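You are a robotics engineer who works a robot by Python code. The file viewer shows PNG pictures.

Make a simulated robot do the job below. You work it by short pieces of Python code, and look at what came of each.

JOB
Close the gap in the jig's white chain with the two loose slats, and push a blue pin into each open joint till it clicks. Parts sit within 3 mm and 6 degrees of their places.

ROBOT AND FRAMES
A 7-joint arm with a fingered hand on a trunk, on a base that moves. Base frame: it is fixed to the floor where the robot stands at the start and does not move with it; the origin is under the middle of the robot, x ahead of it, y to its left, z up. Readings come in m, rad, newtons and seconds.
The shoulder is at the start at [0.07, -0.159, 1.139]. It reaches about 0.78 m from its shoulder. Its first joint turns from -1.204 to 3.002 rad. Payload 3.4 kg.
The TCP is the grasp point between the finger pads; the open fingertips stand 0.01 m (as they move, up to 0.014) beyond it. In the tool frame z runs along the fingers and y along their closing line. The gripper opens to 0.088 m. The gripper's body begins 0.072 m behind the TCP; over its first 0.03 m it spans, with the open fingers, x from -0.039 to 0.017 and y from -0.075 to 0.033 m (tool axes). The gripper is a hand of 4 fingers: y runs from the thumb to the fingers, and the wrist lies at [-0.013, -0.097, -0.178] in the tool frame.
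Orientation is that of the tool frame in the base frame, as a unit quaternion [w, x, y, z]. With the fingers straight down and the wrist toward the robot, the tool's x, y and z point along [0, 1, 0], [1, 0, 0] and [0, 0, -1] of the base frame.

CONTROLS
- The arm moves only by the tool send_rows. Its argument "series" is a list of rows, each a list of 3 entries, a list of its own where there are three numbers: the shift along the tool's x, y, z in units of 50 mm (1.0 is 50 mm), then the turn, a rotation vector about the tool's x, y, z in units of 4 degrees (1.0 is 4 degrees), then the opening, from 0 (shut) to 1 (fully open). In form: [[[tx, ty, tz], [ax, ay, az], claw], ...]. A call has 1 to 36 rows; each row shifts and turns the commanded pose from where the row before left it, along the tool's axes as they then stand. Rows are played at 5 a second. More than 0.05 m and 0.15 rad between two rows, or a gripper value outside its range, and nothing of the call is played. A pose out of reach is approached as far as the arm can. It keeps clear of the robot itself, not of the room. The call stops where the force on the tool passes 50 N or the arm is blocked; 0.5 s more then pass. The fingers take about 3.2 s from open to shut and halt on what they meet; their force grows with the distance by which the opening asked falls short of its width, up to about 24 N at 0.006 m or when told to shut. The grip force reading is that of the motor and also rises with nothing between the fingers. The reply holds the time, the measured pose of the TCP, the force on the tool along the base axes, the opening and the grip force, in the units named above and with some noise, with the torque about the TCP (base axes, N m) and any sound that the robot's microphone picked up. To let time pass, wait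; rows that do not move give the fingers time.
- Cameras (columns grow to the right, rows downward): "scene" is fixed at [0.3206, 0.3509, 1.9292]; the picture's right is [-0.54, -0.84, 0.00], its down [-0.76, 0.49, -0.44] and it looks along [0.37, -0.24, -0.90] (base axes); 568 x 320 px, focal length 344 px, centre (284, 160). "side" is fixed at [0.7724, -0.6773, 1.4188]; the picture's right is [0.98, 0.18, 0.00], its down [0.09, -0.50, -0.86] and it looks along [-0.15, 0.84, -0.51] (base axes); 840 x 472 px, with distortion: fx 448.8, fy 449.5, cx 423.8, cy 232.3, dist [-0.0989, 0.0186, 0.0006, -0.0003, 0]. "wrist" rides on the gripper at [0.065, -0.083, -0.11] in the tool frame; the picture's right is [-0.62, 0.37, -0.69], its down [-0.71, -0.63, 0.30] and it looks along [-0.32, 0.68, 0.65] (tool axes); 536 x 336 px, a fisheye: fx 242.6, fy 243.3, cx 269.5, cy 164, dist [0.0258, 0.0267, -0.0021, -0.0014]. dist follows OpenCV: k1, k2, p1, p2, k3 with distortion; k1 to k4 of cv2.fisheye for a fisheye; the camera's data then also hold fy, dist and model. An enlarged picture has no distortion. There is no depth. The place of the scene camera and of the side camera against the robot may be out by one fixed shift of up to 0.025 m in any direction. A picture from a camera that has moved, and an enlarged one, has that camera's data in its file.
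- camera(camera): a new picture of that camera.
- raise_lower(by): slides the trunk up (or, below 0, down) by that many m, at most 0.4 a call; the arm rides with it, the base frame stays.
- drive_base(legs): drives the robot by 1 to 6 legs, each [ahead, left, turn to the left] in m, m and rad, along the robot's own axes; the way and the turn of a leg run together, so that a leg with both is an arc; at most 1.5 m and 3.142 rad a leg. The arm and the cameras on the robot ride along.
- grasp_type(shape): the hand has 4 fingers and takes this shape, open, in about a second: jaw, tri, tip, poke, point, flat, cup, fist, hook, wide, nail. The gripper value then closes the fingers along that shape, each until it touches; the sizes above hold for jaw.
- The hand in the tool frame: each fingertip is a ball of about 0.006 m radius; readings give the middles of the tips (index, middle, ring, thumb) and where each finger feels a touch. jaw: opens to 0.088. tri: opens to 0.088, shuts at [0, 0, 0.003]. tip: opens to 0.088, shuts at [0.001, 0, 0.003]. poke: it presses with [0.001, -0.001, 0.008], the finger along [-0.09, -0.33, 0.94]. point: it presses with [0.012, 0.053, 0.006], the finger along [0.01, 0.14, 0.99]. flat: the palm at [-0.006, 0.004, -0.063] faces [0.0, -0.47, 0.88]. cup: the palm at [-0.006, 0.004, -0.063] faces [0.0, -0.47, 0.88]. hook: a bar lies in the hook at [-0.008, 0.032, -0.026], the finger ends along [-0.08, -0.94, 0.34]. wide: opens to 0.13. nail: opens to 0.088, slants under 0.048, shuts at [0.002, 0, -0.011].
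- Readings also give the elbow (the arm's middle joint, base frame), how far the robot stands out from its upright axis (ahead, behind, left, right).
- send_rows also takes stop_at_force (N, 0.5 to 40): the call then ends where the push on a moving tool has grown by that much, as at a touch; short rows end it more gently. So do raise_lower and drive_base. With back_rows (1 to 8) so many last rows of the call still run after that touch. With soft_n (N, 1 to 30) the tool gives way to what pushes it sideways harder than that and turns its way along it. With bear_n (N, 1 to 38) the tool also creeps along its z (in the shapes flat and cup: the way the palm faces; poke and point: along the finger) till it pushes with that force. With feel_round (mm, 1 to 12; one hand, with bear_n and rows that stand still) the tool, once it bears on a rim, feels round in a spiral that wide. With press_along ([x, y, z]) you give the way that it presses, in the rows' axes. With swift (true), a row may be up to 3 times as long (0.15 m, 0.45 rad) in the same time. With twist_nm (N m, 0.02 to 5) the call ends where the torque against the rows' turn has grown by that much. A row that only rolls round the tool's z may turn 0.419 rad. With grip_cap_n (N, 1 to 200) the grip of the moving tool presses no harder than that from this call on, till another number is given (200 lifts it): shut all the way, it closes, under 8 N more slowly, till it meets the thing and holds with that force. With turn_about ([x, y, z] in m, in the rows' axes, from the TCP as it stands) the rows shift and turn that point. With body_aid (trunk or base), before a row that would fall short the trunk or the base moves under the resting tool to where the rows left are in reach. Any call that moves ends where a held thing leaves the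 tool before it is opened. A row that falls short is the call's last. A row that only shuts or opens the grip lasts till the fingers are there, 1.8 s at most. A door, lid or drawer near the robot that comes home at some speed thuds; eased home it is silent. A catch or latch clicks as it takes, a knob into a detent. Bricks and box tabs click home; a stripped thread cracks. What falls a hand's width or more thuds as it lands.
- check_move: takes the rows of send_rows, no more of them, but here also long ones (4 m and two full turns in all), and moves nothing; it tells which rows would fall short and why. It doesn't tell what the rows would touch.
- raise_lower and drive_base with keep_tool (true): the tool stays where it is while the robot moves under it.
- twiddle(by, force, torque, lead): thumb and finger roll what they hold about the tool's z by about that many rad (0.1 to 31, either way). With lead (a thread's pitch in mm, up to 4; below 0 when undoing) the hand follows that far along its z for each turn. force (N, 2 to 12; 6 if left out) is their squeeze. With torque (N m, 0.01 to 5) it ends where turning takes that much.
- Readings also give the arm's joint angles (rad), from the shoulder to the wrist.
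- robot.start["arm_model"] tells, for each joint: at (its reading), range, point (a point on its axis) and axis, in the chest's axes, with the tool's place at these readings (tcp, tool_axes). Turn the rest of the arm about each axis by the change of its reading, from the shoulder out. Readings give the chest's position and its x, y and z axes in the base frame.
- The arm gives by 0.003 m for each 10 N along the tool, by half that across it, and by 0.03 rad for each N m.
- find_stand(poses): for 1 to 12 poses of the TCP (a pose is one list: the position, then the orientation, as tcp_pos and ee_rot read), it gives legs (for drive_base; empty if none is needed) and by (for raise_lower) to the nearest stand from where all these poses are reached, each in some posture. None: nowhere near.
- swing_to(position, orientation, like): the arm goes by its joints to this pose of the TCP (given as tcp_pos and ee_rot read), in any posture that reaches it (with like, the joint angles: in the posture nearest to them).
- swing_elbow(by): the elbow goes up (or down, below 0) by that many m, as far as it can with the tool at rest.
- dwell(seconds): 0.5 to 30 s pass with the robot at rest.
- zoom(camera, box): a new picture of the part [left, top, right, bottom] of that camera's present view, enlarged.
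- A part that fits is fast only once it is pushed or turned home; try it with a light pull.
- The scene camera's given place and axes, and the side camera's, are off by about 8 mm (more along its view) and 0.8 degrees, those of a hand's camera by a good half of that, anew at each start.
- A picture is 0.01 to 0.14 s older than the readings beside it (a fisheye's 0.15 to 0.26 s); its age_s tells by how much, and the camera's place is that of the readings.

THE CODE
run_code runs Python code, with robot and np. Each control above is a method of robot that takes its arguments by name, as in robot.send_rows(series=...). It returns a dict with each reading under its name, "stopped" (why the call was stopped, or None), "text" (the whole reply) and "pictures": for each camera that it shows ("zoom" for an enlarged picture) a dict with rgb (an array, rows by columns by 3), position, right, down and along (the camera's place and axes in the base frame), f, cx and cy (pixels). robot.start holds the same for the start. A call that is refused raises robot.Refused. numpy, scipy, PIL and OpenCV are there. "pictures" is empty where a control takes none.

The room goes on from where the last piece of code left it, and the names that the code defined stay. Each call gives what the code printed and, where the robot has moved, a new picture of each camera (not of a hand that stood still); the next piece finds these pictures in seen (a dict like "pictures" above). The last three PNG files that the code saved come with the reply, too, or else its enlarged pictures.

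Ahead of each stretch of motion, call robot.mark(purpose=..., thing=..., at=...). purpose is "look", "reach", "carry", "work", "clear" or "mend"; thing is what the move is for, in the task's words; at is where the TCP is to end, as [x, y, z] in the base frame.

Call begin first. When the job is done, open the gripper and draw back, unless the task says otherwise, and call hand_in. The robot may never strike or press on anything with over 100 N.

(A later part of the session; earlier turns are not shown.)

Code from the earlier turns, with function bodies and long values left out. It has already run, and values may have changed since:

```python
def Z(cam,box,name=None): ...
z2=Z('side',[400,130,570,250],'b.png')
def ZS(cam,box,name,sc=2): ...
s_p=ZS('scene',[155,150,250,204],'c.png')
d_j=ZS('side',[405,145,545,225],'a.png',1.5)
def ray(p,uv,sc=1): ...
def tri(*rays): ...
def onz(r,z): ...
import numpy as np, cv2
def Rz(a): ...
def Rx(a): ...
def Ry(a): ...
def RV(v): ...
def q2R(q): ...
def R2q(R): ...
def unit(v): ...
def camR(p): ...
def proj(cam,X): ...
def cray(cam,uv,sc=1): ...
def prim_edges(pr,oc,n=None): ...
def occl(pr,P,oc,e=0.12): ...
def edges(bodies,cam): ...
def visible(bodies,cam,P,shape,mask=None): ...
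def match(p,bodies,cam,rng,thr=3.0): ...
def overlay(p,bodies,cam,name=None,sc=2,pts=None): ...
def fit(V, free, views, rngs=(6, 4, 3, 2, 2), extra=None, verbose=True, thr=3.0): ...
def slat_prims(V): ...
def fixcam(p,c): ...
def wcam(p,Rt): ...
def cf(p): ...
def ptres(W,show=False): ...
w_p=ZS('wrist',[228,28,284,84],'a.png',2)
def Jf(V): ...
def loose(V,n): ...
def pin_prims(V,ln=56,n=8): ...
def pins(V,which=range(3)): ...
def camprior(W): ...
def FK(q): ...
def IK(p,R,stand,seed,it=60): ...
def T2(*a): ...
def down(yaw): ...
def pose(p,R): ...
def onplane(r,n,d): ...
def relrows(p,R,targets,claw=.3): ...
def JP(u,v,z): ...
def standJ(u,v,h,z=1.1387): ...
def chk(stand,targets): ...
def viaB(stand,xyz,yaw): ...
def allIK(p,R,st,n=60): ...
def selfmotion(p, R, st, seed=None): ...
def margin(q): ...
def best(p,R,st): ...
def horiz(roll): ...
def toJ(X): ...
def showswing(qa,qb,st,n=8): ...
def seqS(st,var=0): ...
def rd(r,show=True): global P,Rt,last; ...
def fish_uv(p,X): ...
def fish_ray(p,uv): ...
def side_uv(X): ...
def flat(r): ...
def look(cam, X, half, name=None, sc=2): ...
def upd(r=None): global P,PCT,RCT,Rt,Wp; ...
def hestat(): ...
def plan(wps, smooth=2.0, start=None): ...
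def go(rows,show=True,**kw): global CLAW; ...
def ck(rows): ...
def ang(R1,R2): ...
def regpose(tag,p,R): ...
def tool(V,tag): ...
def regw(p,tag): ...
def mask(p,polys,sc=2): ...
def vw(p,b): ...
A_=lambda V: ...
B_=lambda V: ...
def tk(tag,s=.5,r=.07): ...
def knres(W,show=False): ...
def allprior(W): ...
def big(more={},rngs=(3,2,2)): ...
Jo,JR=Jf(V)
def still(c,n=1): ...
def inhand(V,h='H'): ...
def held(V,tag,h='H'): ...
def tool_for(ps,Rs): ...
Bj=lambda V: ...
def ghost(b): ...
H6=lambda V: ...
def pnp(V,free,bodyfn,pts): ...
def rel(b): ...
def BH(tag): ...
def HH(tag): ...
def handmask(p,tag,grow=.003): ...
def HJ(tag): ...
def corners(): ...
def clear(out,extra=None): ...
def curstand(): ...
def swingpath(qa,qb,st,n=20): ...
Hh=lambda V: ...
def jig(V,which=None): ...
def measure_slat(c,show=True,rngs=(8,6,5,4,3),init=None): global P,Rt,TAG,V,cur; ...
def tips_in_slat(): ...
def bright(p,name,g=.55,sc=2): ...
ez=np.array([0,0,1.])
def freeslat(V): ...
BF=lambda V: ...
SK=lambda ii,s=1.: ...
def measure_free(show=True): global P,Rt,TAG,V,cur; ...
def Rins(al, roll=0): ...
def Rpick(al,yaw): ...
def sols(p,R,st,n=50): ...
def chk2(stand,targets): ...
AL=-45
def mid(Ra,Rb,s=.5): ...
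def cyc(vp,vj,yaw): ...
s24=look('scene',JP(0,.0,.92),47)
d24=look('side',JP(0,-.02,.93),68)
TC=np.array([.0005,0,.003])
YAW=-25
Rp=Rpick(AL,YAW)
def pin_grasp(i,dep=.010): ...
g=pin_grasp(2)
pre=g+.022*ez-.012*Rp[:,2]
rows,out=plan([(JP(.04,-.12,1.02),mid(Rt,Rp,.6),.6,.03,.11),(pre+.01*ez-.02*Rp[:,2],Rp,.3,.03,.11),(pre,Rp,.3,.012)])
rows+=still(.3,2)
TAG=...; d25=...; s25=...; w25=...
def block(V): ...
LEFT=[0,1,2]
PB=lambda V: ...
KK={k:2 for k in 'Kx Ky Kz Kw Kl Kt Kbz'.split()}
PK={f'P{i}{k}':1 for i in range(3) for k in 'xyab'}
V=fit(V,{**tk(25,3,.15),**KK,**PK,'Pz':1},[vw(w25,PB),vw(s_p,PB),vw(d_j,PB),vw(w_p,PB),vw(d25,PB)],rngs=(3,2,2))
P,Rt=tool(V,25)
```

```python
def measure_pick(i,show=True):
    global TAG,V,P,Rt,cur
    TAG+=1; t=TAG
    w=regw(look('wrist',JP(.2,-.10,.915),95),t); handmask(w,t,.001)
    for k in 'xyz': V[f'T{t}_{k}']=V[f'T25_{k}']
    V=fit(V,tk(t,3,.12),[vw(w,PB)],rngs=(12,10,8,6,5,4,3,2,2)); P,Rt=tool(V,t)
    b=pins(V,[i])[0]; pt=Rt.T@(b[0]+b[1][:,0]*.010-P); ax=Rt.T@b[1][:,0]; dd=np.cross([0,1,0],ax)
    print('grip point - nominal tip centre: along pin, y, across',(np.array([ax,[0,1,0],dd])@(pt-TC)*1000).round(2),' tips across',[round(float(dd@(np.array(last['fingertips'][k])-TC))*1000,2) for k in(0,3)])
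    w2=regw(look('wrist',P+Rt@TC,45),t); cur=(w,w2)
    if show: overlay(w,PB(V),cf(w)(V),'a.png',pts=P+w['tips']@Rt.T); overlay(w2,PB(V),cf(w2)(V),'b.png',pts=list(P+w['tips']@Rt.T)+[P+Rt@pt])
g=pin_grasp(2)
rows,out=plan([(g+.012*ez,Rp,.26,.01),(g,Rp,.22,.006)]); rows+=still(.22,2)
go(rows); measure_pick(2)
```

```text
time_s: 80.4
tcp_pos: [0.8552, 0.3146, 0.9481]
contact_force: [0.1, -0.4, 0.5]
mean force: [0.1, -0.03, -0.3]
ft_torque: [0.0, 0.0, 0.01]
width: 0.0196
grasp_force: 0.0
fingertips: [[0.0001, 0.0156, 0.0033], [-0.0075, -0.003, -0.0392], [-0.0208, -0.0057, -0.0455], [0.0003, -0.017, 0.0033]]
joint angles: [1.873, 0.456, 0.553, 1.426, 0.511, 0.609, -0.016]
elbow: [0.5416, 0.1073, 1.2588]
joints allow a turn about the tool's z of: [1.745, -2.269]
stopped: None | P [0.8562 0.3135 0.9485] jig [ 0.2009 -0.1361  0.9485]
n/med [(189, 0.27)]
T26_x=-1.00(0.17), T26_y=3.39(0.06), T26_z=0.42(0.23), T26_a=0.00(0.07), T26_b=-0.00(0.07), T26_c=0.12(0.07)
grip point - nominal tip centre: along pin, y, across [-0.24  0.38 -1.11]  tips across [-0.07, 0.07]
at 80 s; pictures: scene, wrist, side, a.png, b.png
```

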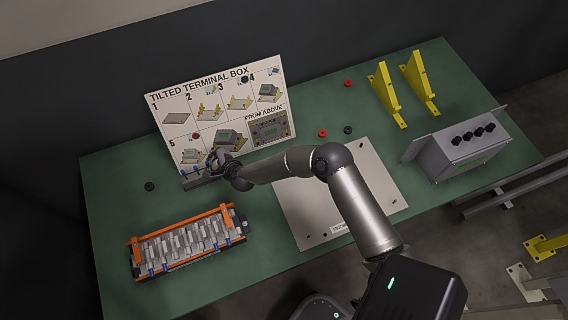

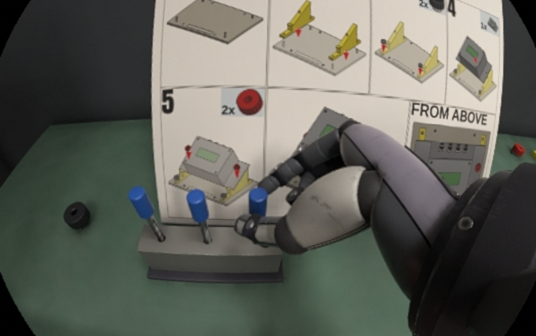

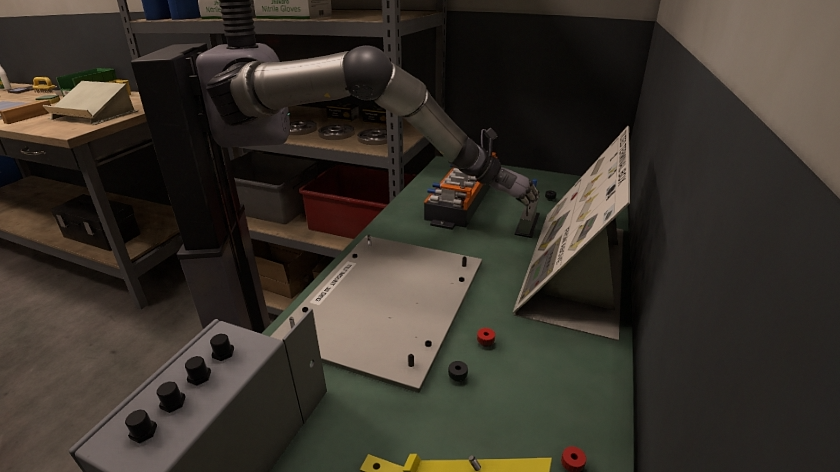

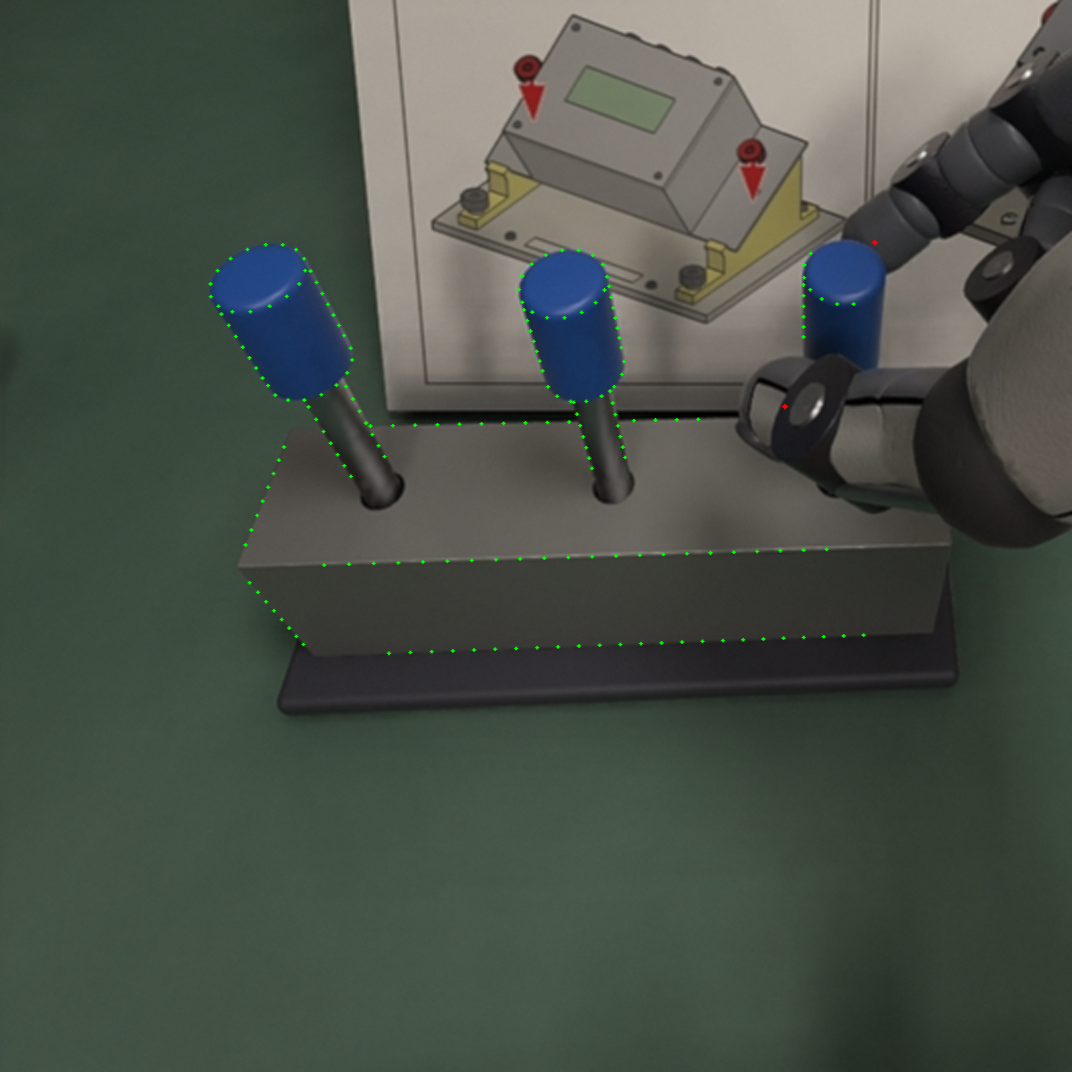

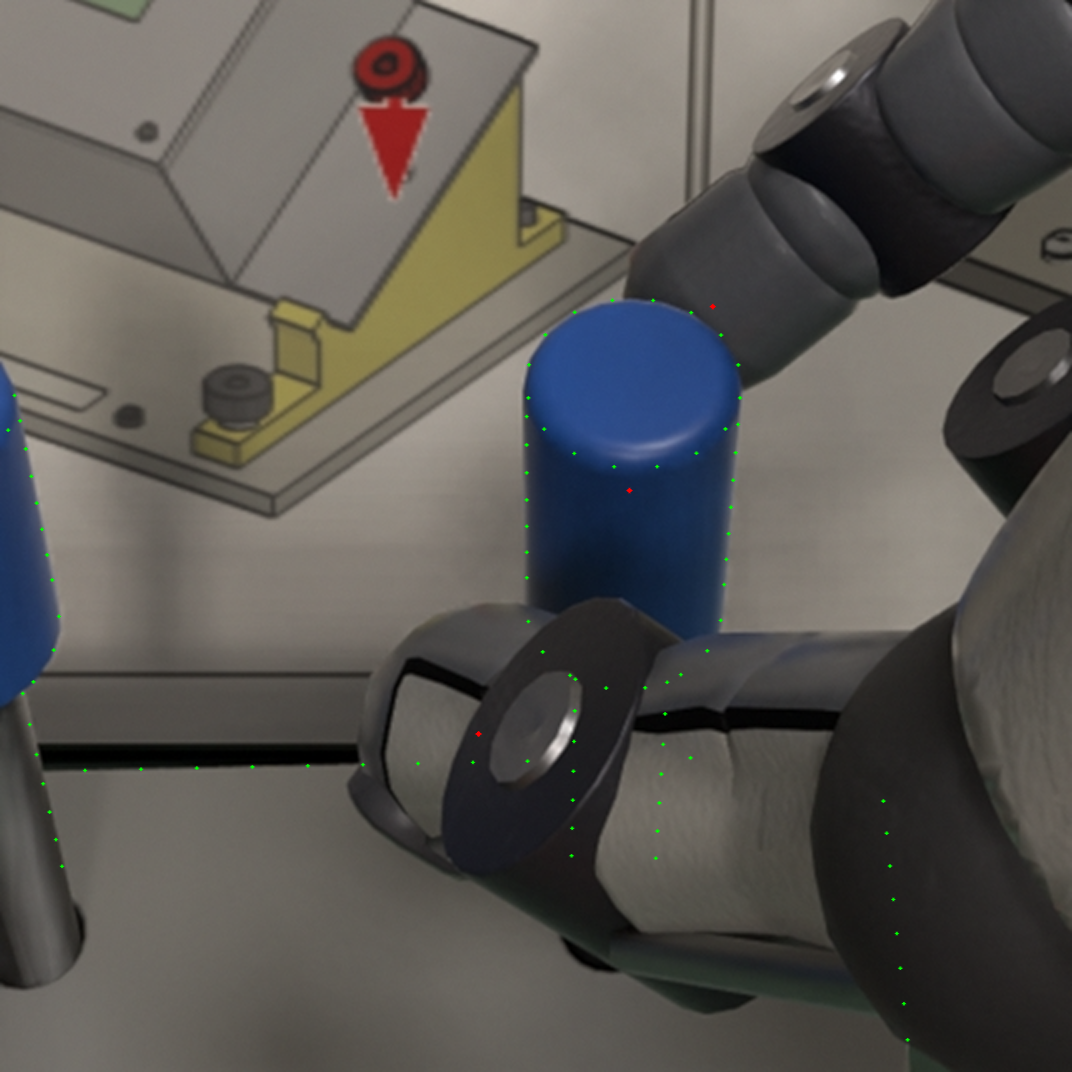

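```python
DD=np.array([np.cos(np.radians(AL)),0,-np.sin(np.radians(AL))]); AX=np.array([np.sin(np.radians(AL)),0,np.cos(np.radians(AL))])
rows=relrows(P,Rt,[(P+Rt@(-.0009*DD+[0,.0005,0]),Rt)],.2)+still(0,3)
go(rows,grip_cap_n=7); measure_pick(2)
```

```text
time_s: 82.3
tcp_pos: [0.8537, 0.3142, 0.9483]
contact_force: [-0.4, 0.8, 0.0]
mean force: [0.09, -0.25, 0.05]
ft_torque: [-0.02, 0.02, 0.01]
width: 0.0069
grasp_force: 6.6
fingertips: [[0.0011, 0.0098, 0.0038], [-0.0067, -0.0032, -0.0442], [-0.0204, -0.0056, -0.0516], [-0.0006, -0.0101, 0.0014]]
touch: [[0.001, 0.0064, 0.0043], -, -, [0.0009, -0.0051, 0.003]]
joint angles: [1.874, 0.459, 0.553, 1.431, 0.508, 0.611, -0.014]
elbow: [0.5362, 0.1072, 1.26]
joints allow a turn about the tool's z of: [1.745, -2.269]
stopped: None | P [0.8551 0.3139 0.9483] jig [ 0.1997 -0.136   0.9483]
n/med [(183, 0.25)]
T27_x=-0.30(0.19), T27_y=2.03(0.07), T27_z=-0.29(0.26), T27_a=-0.02(0.07), T27_b=0.04(0.07), T27_c=0.00(0.07)
grip point - nominal tip centre: along pin, y, across [-1.16  0.15 -0.02]  tips across [0.99, -1.91]
at 82 s; pictures: scene, wrist, side, a.png, b.png
```

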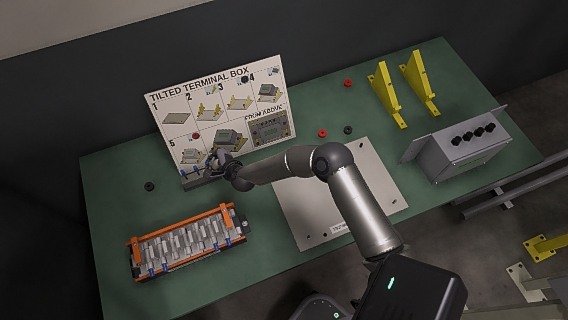

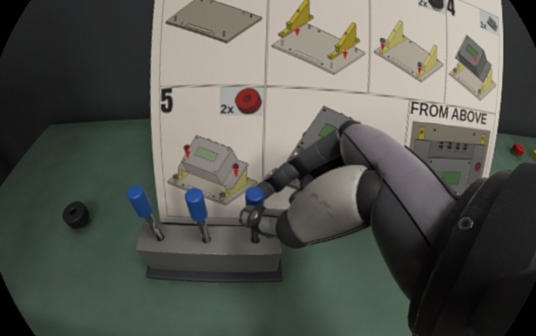

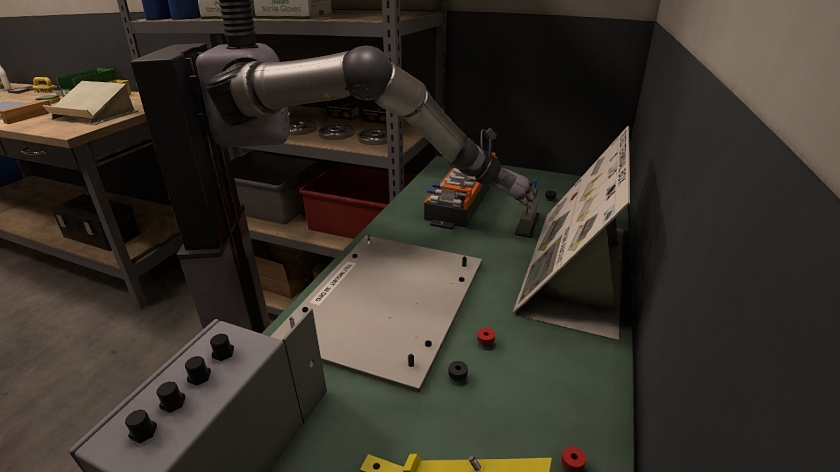

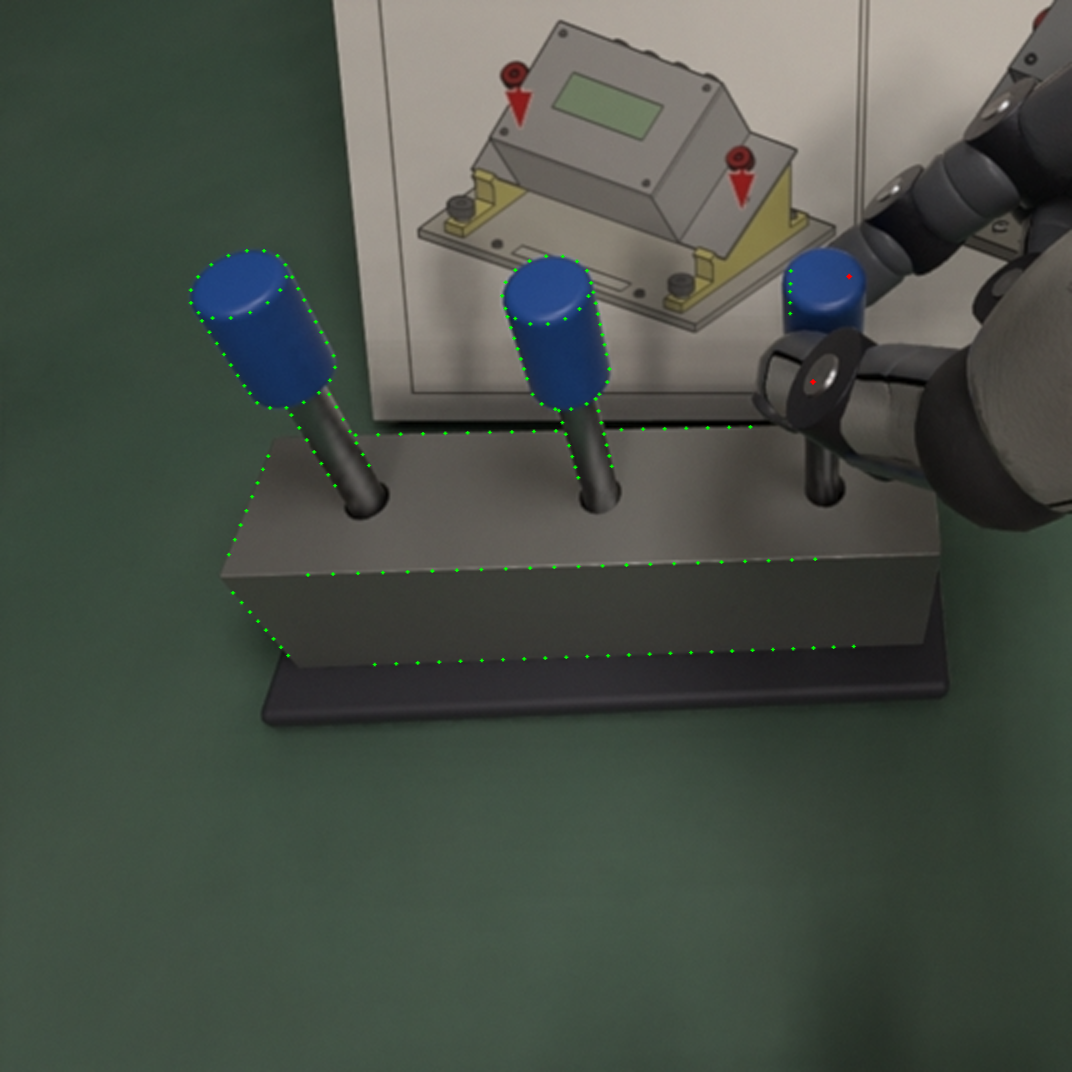

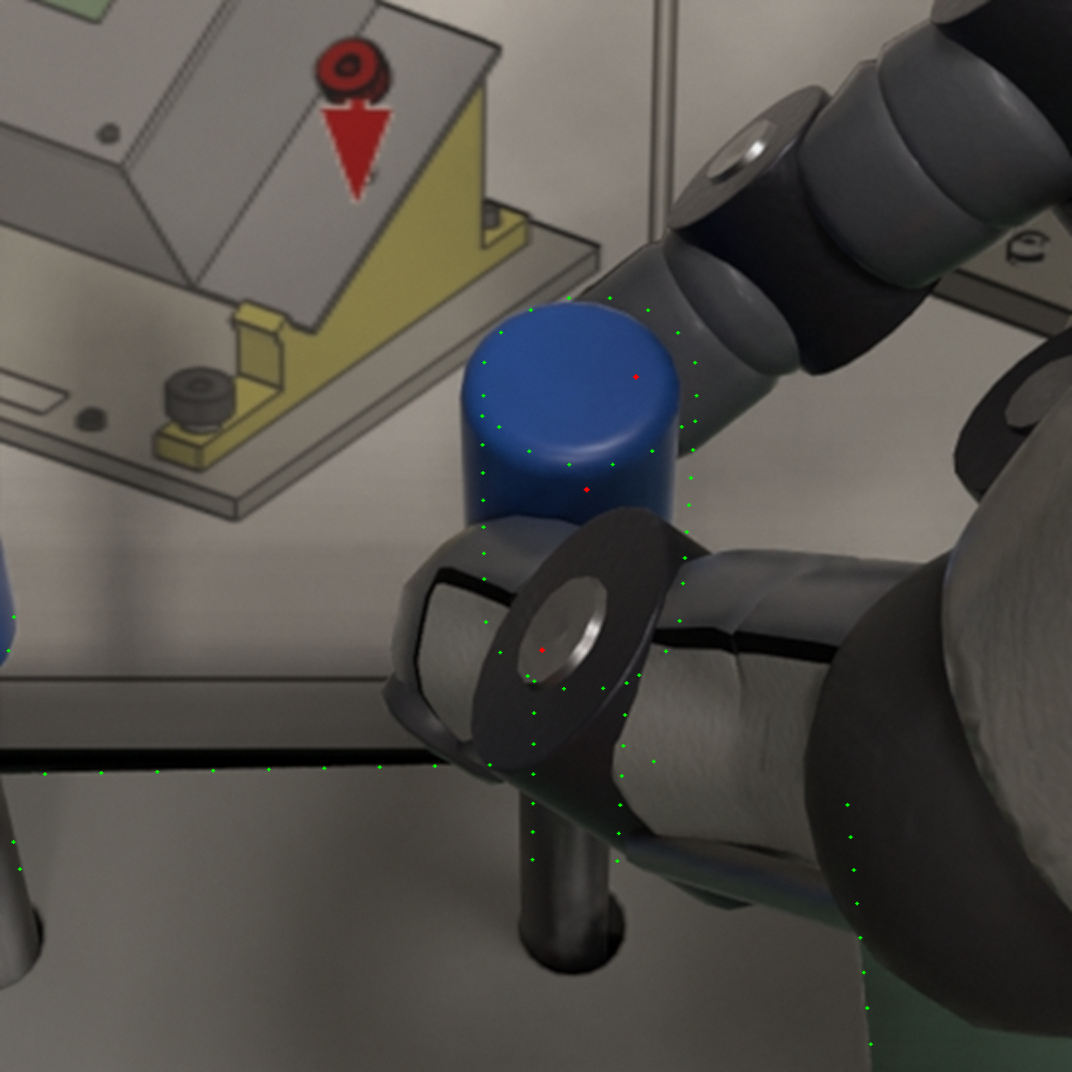

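```python
robot.mark(purpose='carry',thing='first blue pin',at=JP(-.135,0,.914).tolist())
rows,out=plan([(P+.028*ez,Rt,0,.009)]); rows+=still(0,2)
go(rows)
LEFT=[0,1]
R_PH=np.stack([AX,[0,1,0],np.cross(AX,[0,1,0])],1)
V.update(Ga=-11.,Gy=0.,Gc=-1.,Gp=0.,Gq=0.,PL=100.)
def pin_in_hand(V):
    R=R_PH@Ry(V['Gp'])@Rz(V['Gq']); return TC+R_PH@np.array([0,V['Gy'],V['Gc']])/1000+R[:,0]*V['Ga']/1000,R
def heldpin(V,tag,ln=None):
    o,R=tool(V,tag); p,Rq=pin_in_hand(V); return (o+R@p,R@Rq,pin_prims(V,ln or V['PL']-6,30))
w=look('wrist',P+Rt@(TC+.02*AX),60,'a.png'); d=look('side',P-.025*ez,68,'b.png',1.5)
```

```text
time_s: 84.0
tcp_pos: [0.854, 0.3127, 0.978]
contact_force: [-0.2, 0.3, 0.0]
mean force: [-0.22, 0.36, -0.54]
ft_torque: [-0.01, 0.02, 0.03]
width: 0.0068
grasp_force: 7.2
fingertips: [[0.0011, 0.0098, 0.0038], [-0.0078, -0.002, -0.0489], [-0.021, -0.0045, -0.0554], [-0.0006, -0.0101, 0.0014]]
touch: [[0.0009, 0.0066, 0.0037], -, -, [0.0009, -0.0058, 0.0033]]
joint angles: [1.965, 0.464, 0.525, 1.475, 0.588, 0.597, -0.066]
elbow: [0.5326, 0.1037, 1.2806]
joints allow a turn about the tool's z of: [1.745, -2.269]
stopped: None | P [0.8546 0.3124 0.9777] jig [ 0.1995 -0.1375  0.9777]
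at 84 s; pictures: scene, wrist, side, a.png, b.png
```

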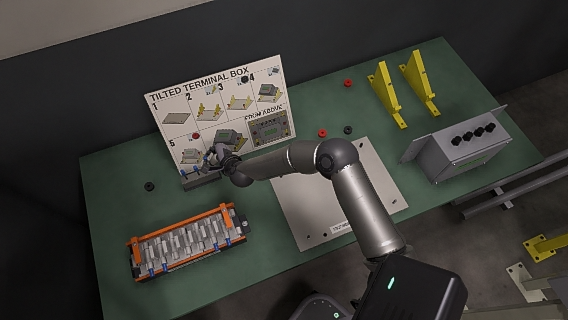

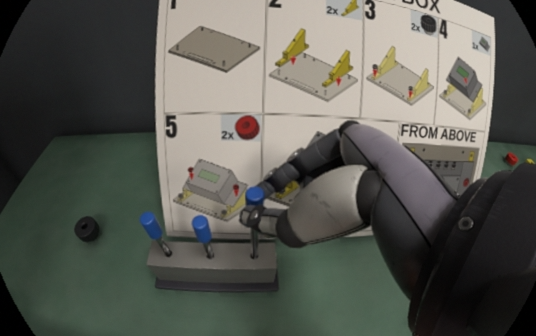

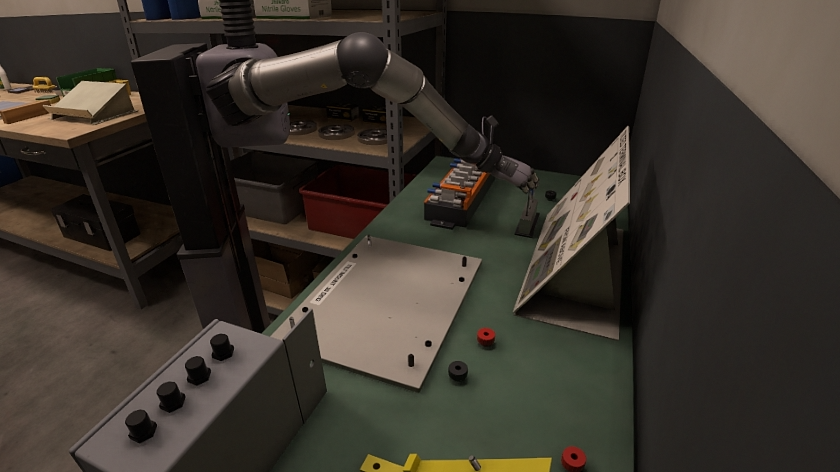

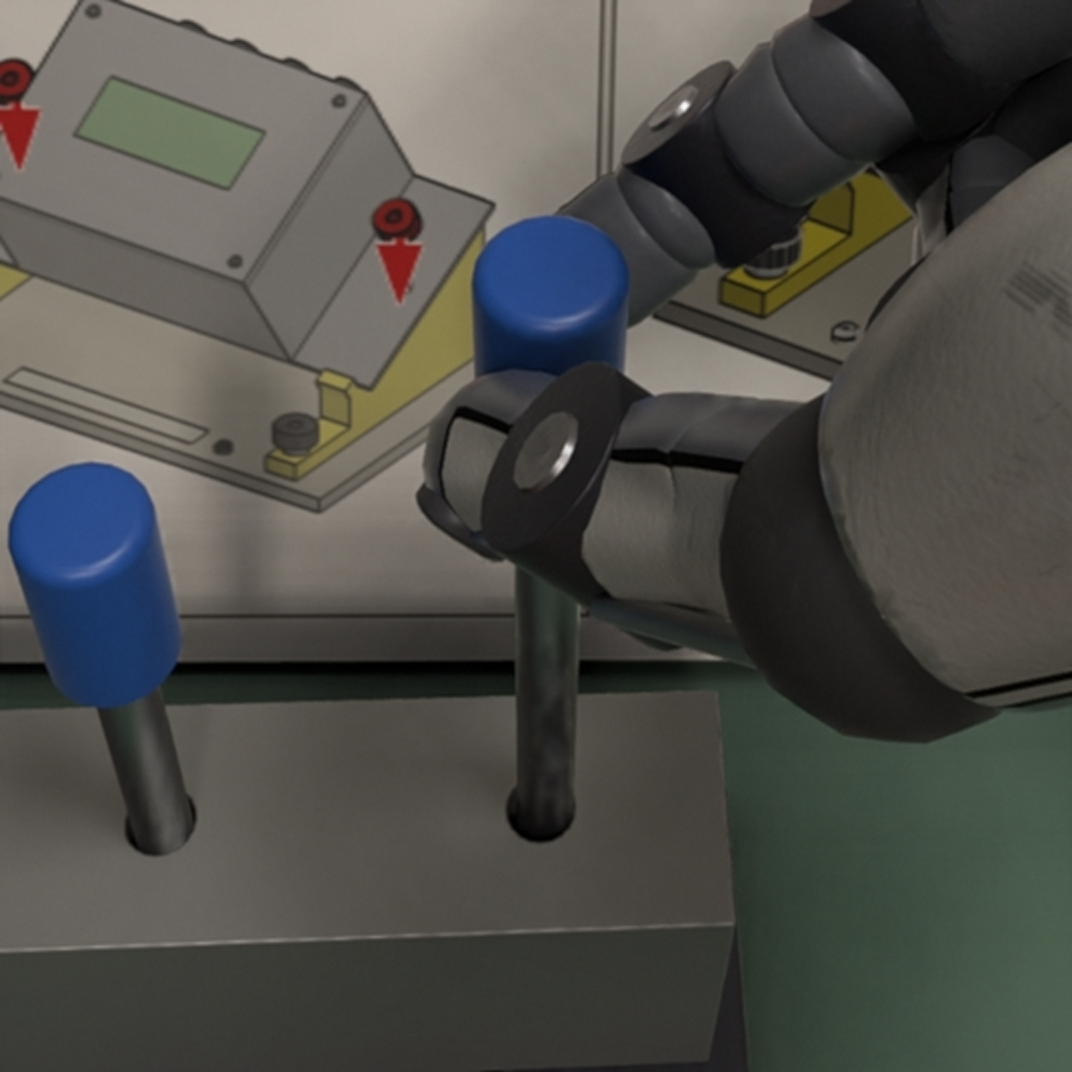

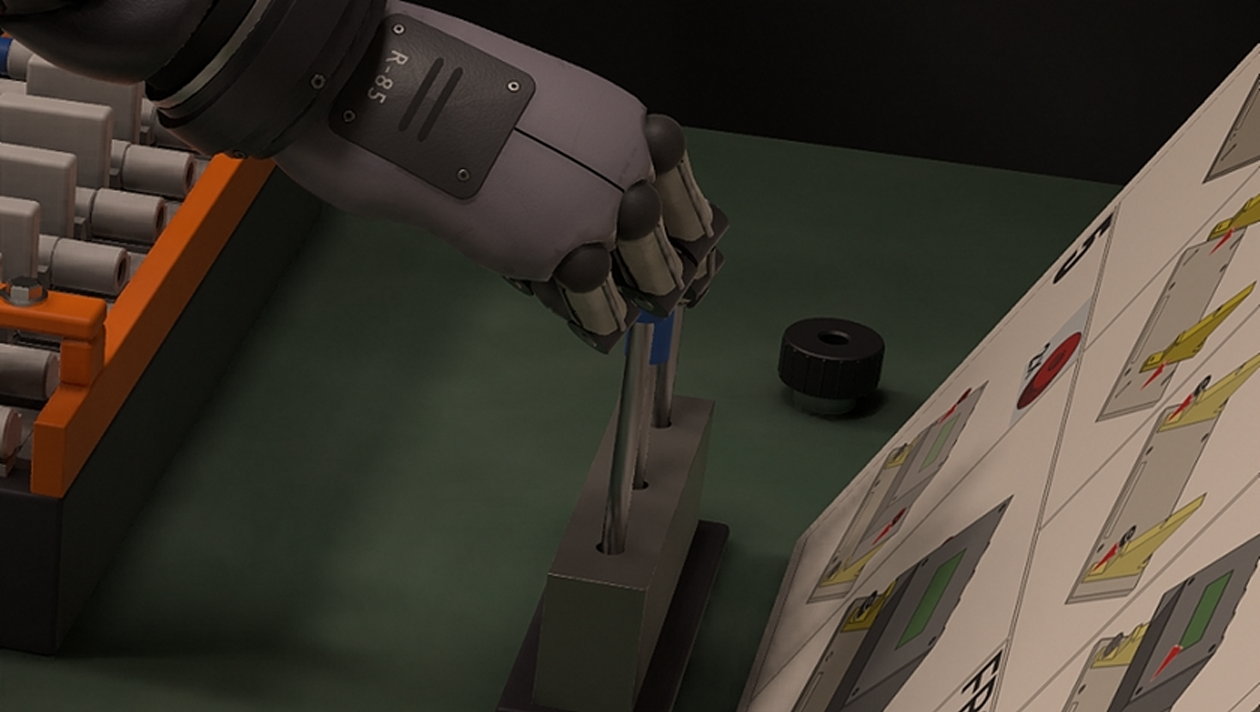

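```python
Ri=Rins(AL); P=P+np.array([V['T27_'+k] for k in 'xyz'])/1000
PX=np.array([list(TC+AX*s)+[.003] for s in(.03,.06,.092)])
ZA=Jo[2]+V['h']/1000
def carry_rows(vj,lift):
    hov=JP(-.158,vj,ZA+.042)-Ri@TC; v0=toJ(P)[1]
    return plan([(P+lift*ez,Rt,0,.012),(JP(.15,v0+.005,1.05),mid(Rt,Ri,.15),0,.025,.1),(JP(.03,(v0+vj)/2,1.06),mid(Rt,Ri,.55),0,.03,.1),(JP(-.10,vj-.005,1.03),mid(Rt,Ri,.9),0,.03,.1),(hov,Ri,0,.022,.08)])
rows,out=carry_rows(0,.03); rows+=still(0,2); clear(out[4:],PX)
if ck(rows):
    go(rows); print('err',(P-out[-1][0])*1000,ang(Rt,out[-1][1]))
    TAG+=1; t=TAG; w=regw(look('wrist',P+Rt@(TC+.06*AX)-.01*ez,75),t); d=look('side',JP(-.09,0,.935),68); s=look('scene',JP(-.085,0,.935),56)
    for k in 'xyz': V[f'T{t}_{k}']=V['T27_'+k]
    BP=lambda V:[heldpin(V,t)]+jig(V)
    overlay(w,BP(V),cf(w)(V),'a.png'); overlay(s,BP(V),cf(s)(V),'b.png'); overlay(d,BP(V),cf(d)(V),'c.png',1.5)
```

```text
{'card': (0.074, 0), 'pins': (0.0, 0), 'clamp': (0.061, 11), 'shelf': (0.061, 26), 'table': (0.076, 0), 'wall': (0.223, 0)}
33 rows: every row is in reach
time_s: 90.7
tcp_pos: [0.5272, 0.5146, 0.9546]
contact_force: [-0.1, 0.2, 0.3]
mean force: [-0.23, 0.09, -0.21]
ft_torque: [-0.03, 0.03, 0.01]
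width: 0.0068
grasp_force: 6.8
fingertips: [[0.0011, 0.0098, 0.0038], [-0.008, -0.0019, -0.0504], [-0.021, -0.0045, -0.0554], [-0.0001, -0.0096, 0.0021]]
touch: [[0.0006, 0.0059, 0.0042], -, -, [0.0011, -0.0065, 0.0034]]
joint angles: [2.168, -0.265, 0.792, 2.04, 0.646, 1.049, -1.662]
elbow: [0.4572, 0.2942, 1.3346]
joints allow a turn about the tool's z of: [1.222, -0.349]
stopped: None | P [0.527  0.5145 0.955 ] jig [-0.1596  0.0011  0.955 ]
err [ 0.3596  1.0563 -1.4662] [ 0.4112 -0.1095 -0.4297]
at 91 s; pictures: scene, wrist, side, a.png, b.png, c.png
```

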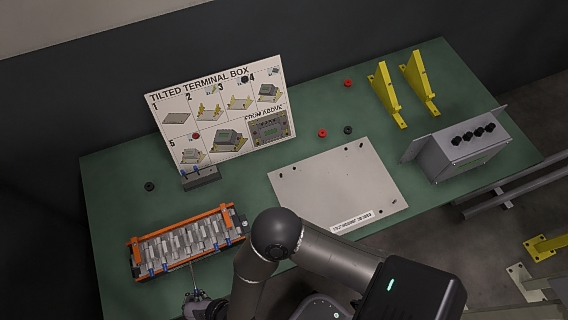

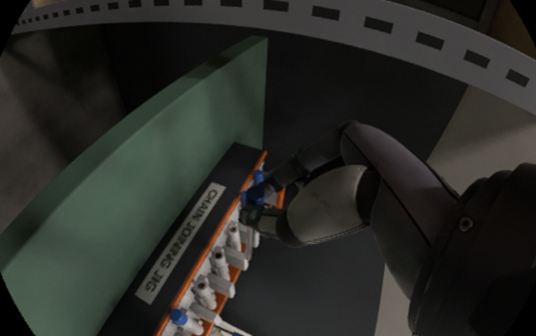

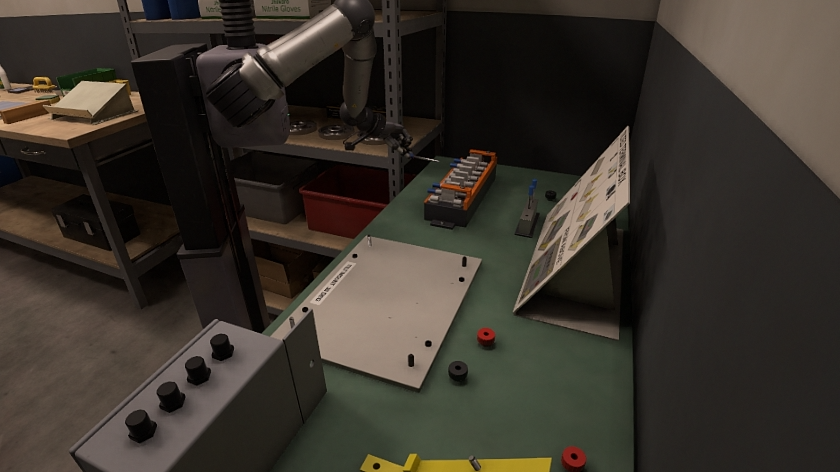

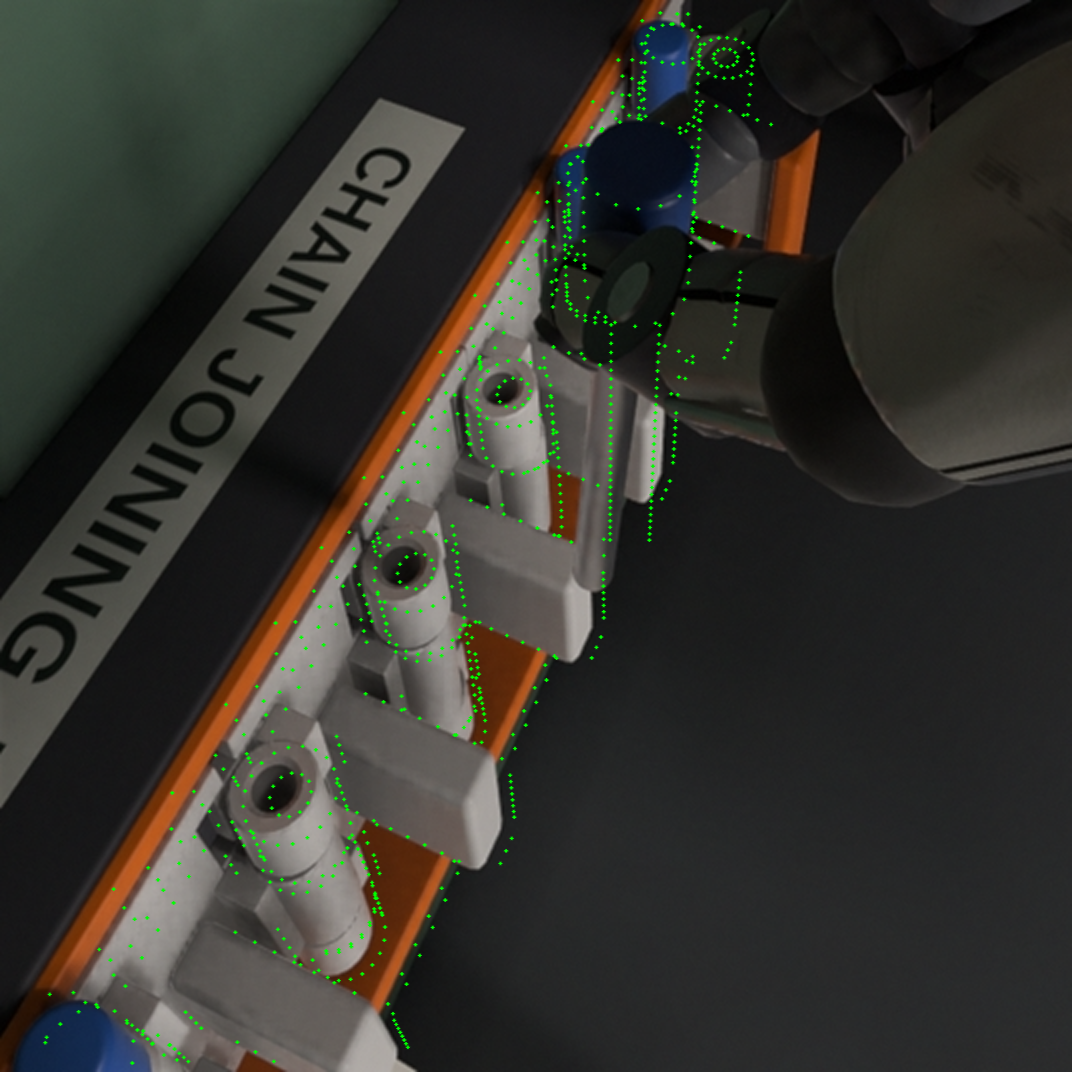

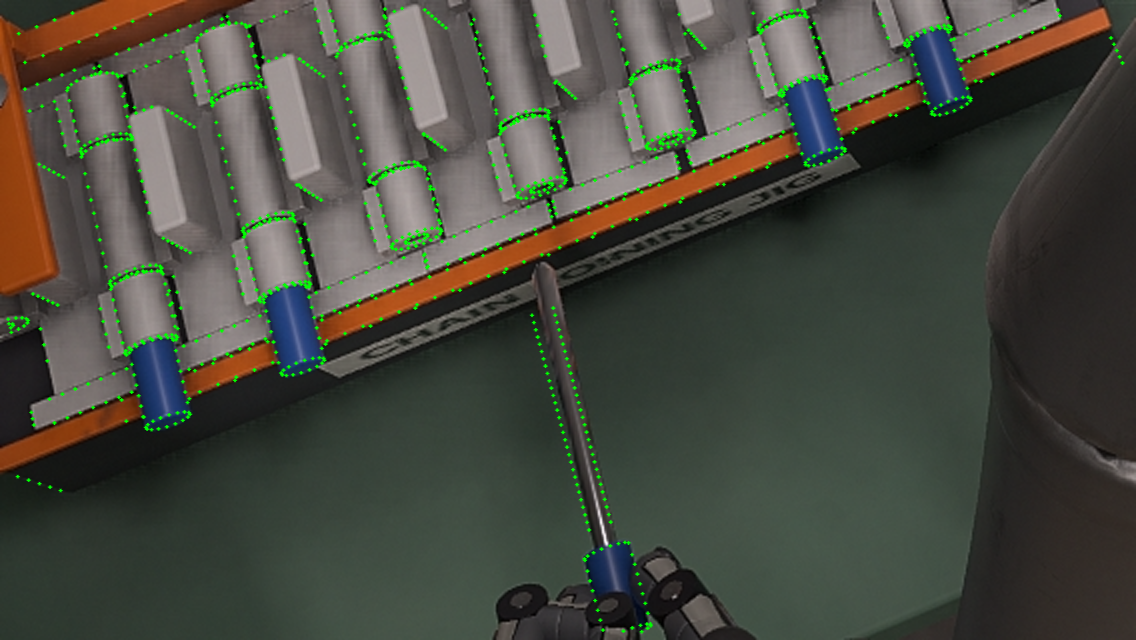

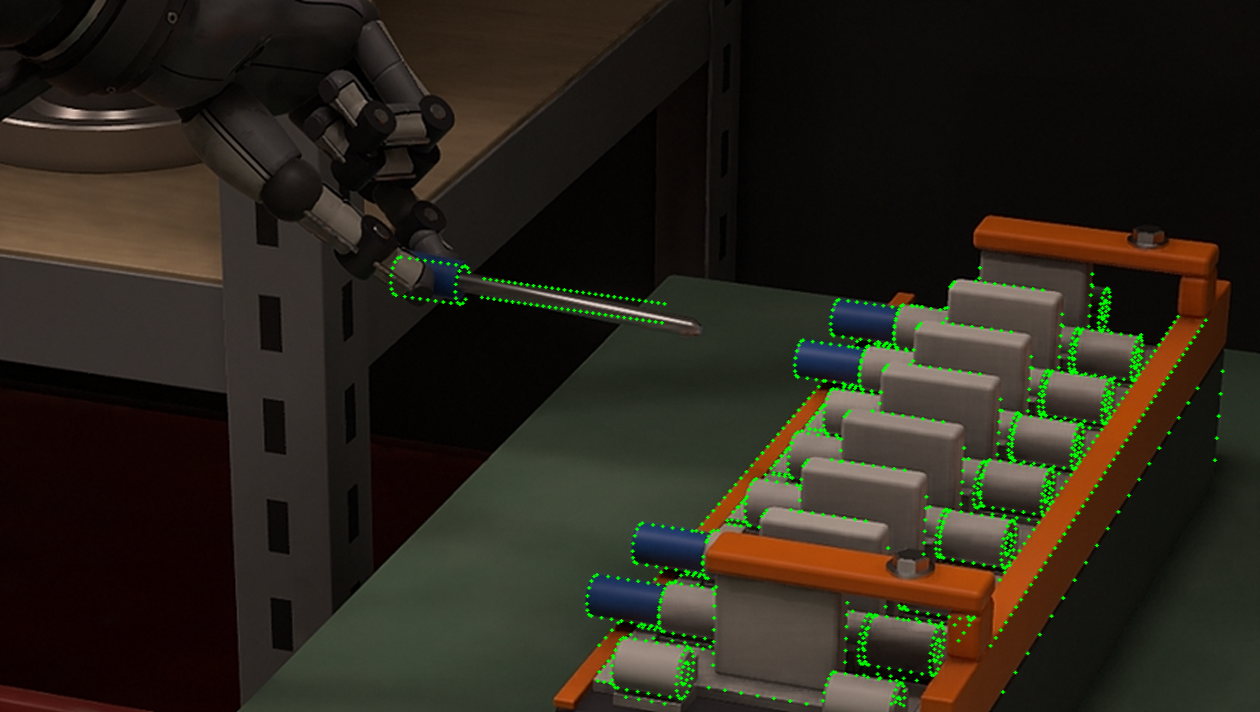

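```python
import inspect
print({k:round(float(v),3) for k,v in V.items() if not (k.startswith('T') and k[1].isdigit() and not k.startswith('T28') and not k.startswith('T27'))})
print(TC,AX,DD,t,TAG)
print(toJ(P),Rt)
```

```text
{'L': 47.975, 'Wi': 41.134, 'Pw': 11.203, 'Ww': 18.199, 't': 4.0, 'h': 11.167, 'r': 6.997, 'P': 38.103, 'm': 19.049, 'o0': 20.739, 'o1': 39.47, 'fa': 17.871, 'fb': 4.825, 'fh': 36.029, 'fr': 1.5, 'fw': 5.832, 'wb': 8.168, 'wh': 11.973, 'rh': 3.094, 's_x': 3.085, 's_y': 10.671, 's_z': -6.772, 's_a': 0.561, 's_b': -0.526, 's_c': 0.248, 'd_x': 8.352, 'd_y': 12.516, 'd_z': -9.512, 'd_a': 0.421, 'd_b': 0.075, 'd_c': 0.102, 'w_x': 1.253, 'w_y': -3.383, 'w_z': -3.157, 'w_a': -0.585, 'w_b': 0.331, 'w_c': -0.266, 'tz': 851.128, 'Ax': 722.642, 'Ay': -259.643, 'At': 20.496, 'Bx': 917.107, 'By': -193.055, 'Bt': 95.435, 'Jx': 683.674, 'Jy': 484.139, 'Jz': 900.83, 'Jt': -10.552, 'hr': 5.876, 'hl': 21.495, 'hx': 39.844, 'sr': 2.86, 'rf0': 48.509, 'rf1': 54.669, 'rfh': 2.732, 'rb0': 49.068, 'rb1': 58.069, 'rbh': 21.824, 'jl': 163.028, 'S0x': 0.114, 'S0y': -0.124, 'S0t': -0.088, 'S1x': 0.145, 'S1y': -0.052, 'S1t': -0.025, 'S2x': 0.14, 'S2y': -0.209, 'S2t': -0.059, 'S3x': 0.275, 'S3y': -0.028, 'S3t': 0.07, 'S4x': 0.095, 'S4y': 0.003, 'S4t': -0.013, 'S5x': 0.128, 'S5y': -0.032, 'S5t': -0.151, 'P0x': 870.833, 'P0y': 396.408, 'P0a': -0.025, 'P0b': 0.086, 'P1x': 861.835, 'P1y': 356.459, 'P1a': 0.393, 'P1b': -1.27, 'P2x': 856.276, 'P2y': 317.794, 'P2a': -0.011, 'P2b': -0.153, 'Pz': 957.386, 'Hx': 4.563, 'Hy': -6.356, 'Hz': 20.538, 'Ha': -0.425, 'Hb': -0.951, 'Hc': -4.833, 'S6x': 0.596, 'S6y': 1.428, 'S6t': 0.172, 'S7x': 0.421, 'S7y': 0.212, 'S7t': -1.722, 'Fx': 0.391, 'Fy': -18.802, 'Fz': -0.056, 'Fa': 0.066, 'Fb': 0.162, 'Fc': -1.422, 'Kx': 200.228, 'Ky': -92.062, 'Kz':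 896.661, 'Kw': 13.007, 'Kl': 59.966, 'Kt': 0.0, 'Kbw': 18.0, 'Kbl': 66.0, 'Kbz': 857.309, 'T27_x': -0.303, 'T27_y': 2.029, 'T27_z': -0.29, 'T27_a': -0.023, 'T27_b': 0.043, 'T27_c': 0.004, 'Ga': -11.0, 'Gy': 0.0, 'Gc': -1.0, 'Gp': 0.0, 'Gq': 0.0, 'PL': 100.0, 'T28_x': -0.303, 'T28_y': 2.029, 'T28_z': -0.29, 'T28_a': 0.0, 'T28_b': 0.0, 'T28_c': 0.0}
[0.0005 0.     0.003 ] [-0.7071  0.      0.7071] [0.7071 0.     0.7071] 28 28
[-0.1596  0.0011  0.955 ] [[-0.6928  0.1905  0.6955]
 [ 0.1398  0.9817 -0.1296]
 [-0.7075  0.0074 -0.7067]]
at 91 s; pictures: none, as the robot has not moved
```

```python
print(pin_in_hand(V))
overlay(w,BP(V),cf(w)(V),'ow.png',2)
overlay(s,BP(V),cf(s)(V),'os.png',2)
overlay(d,BP(V),cf(d)(V),'od.png',1.5)
```

```text
(array([ 0.009 ,  0.    , -0.0041]), array([[-0.7071,  0.    , -0.7071],
       [ 0.    ,  1.    ,  0.    ],
       [ 0.7071,  0.    , -0.7071]]))
at 91 s; pictures: ow.png, os.png, od.png
```

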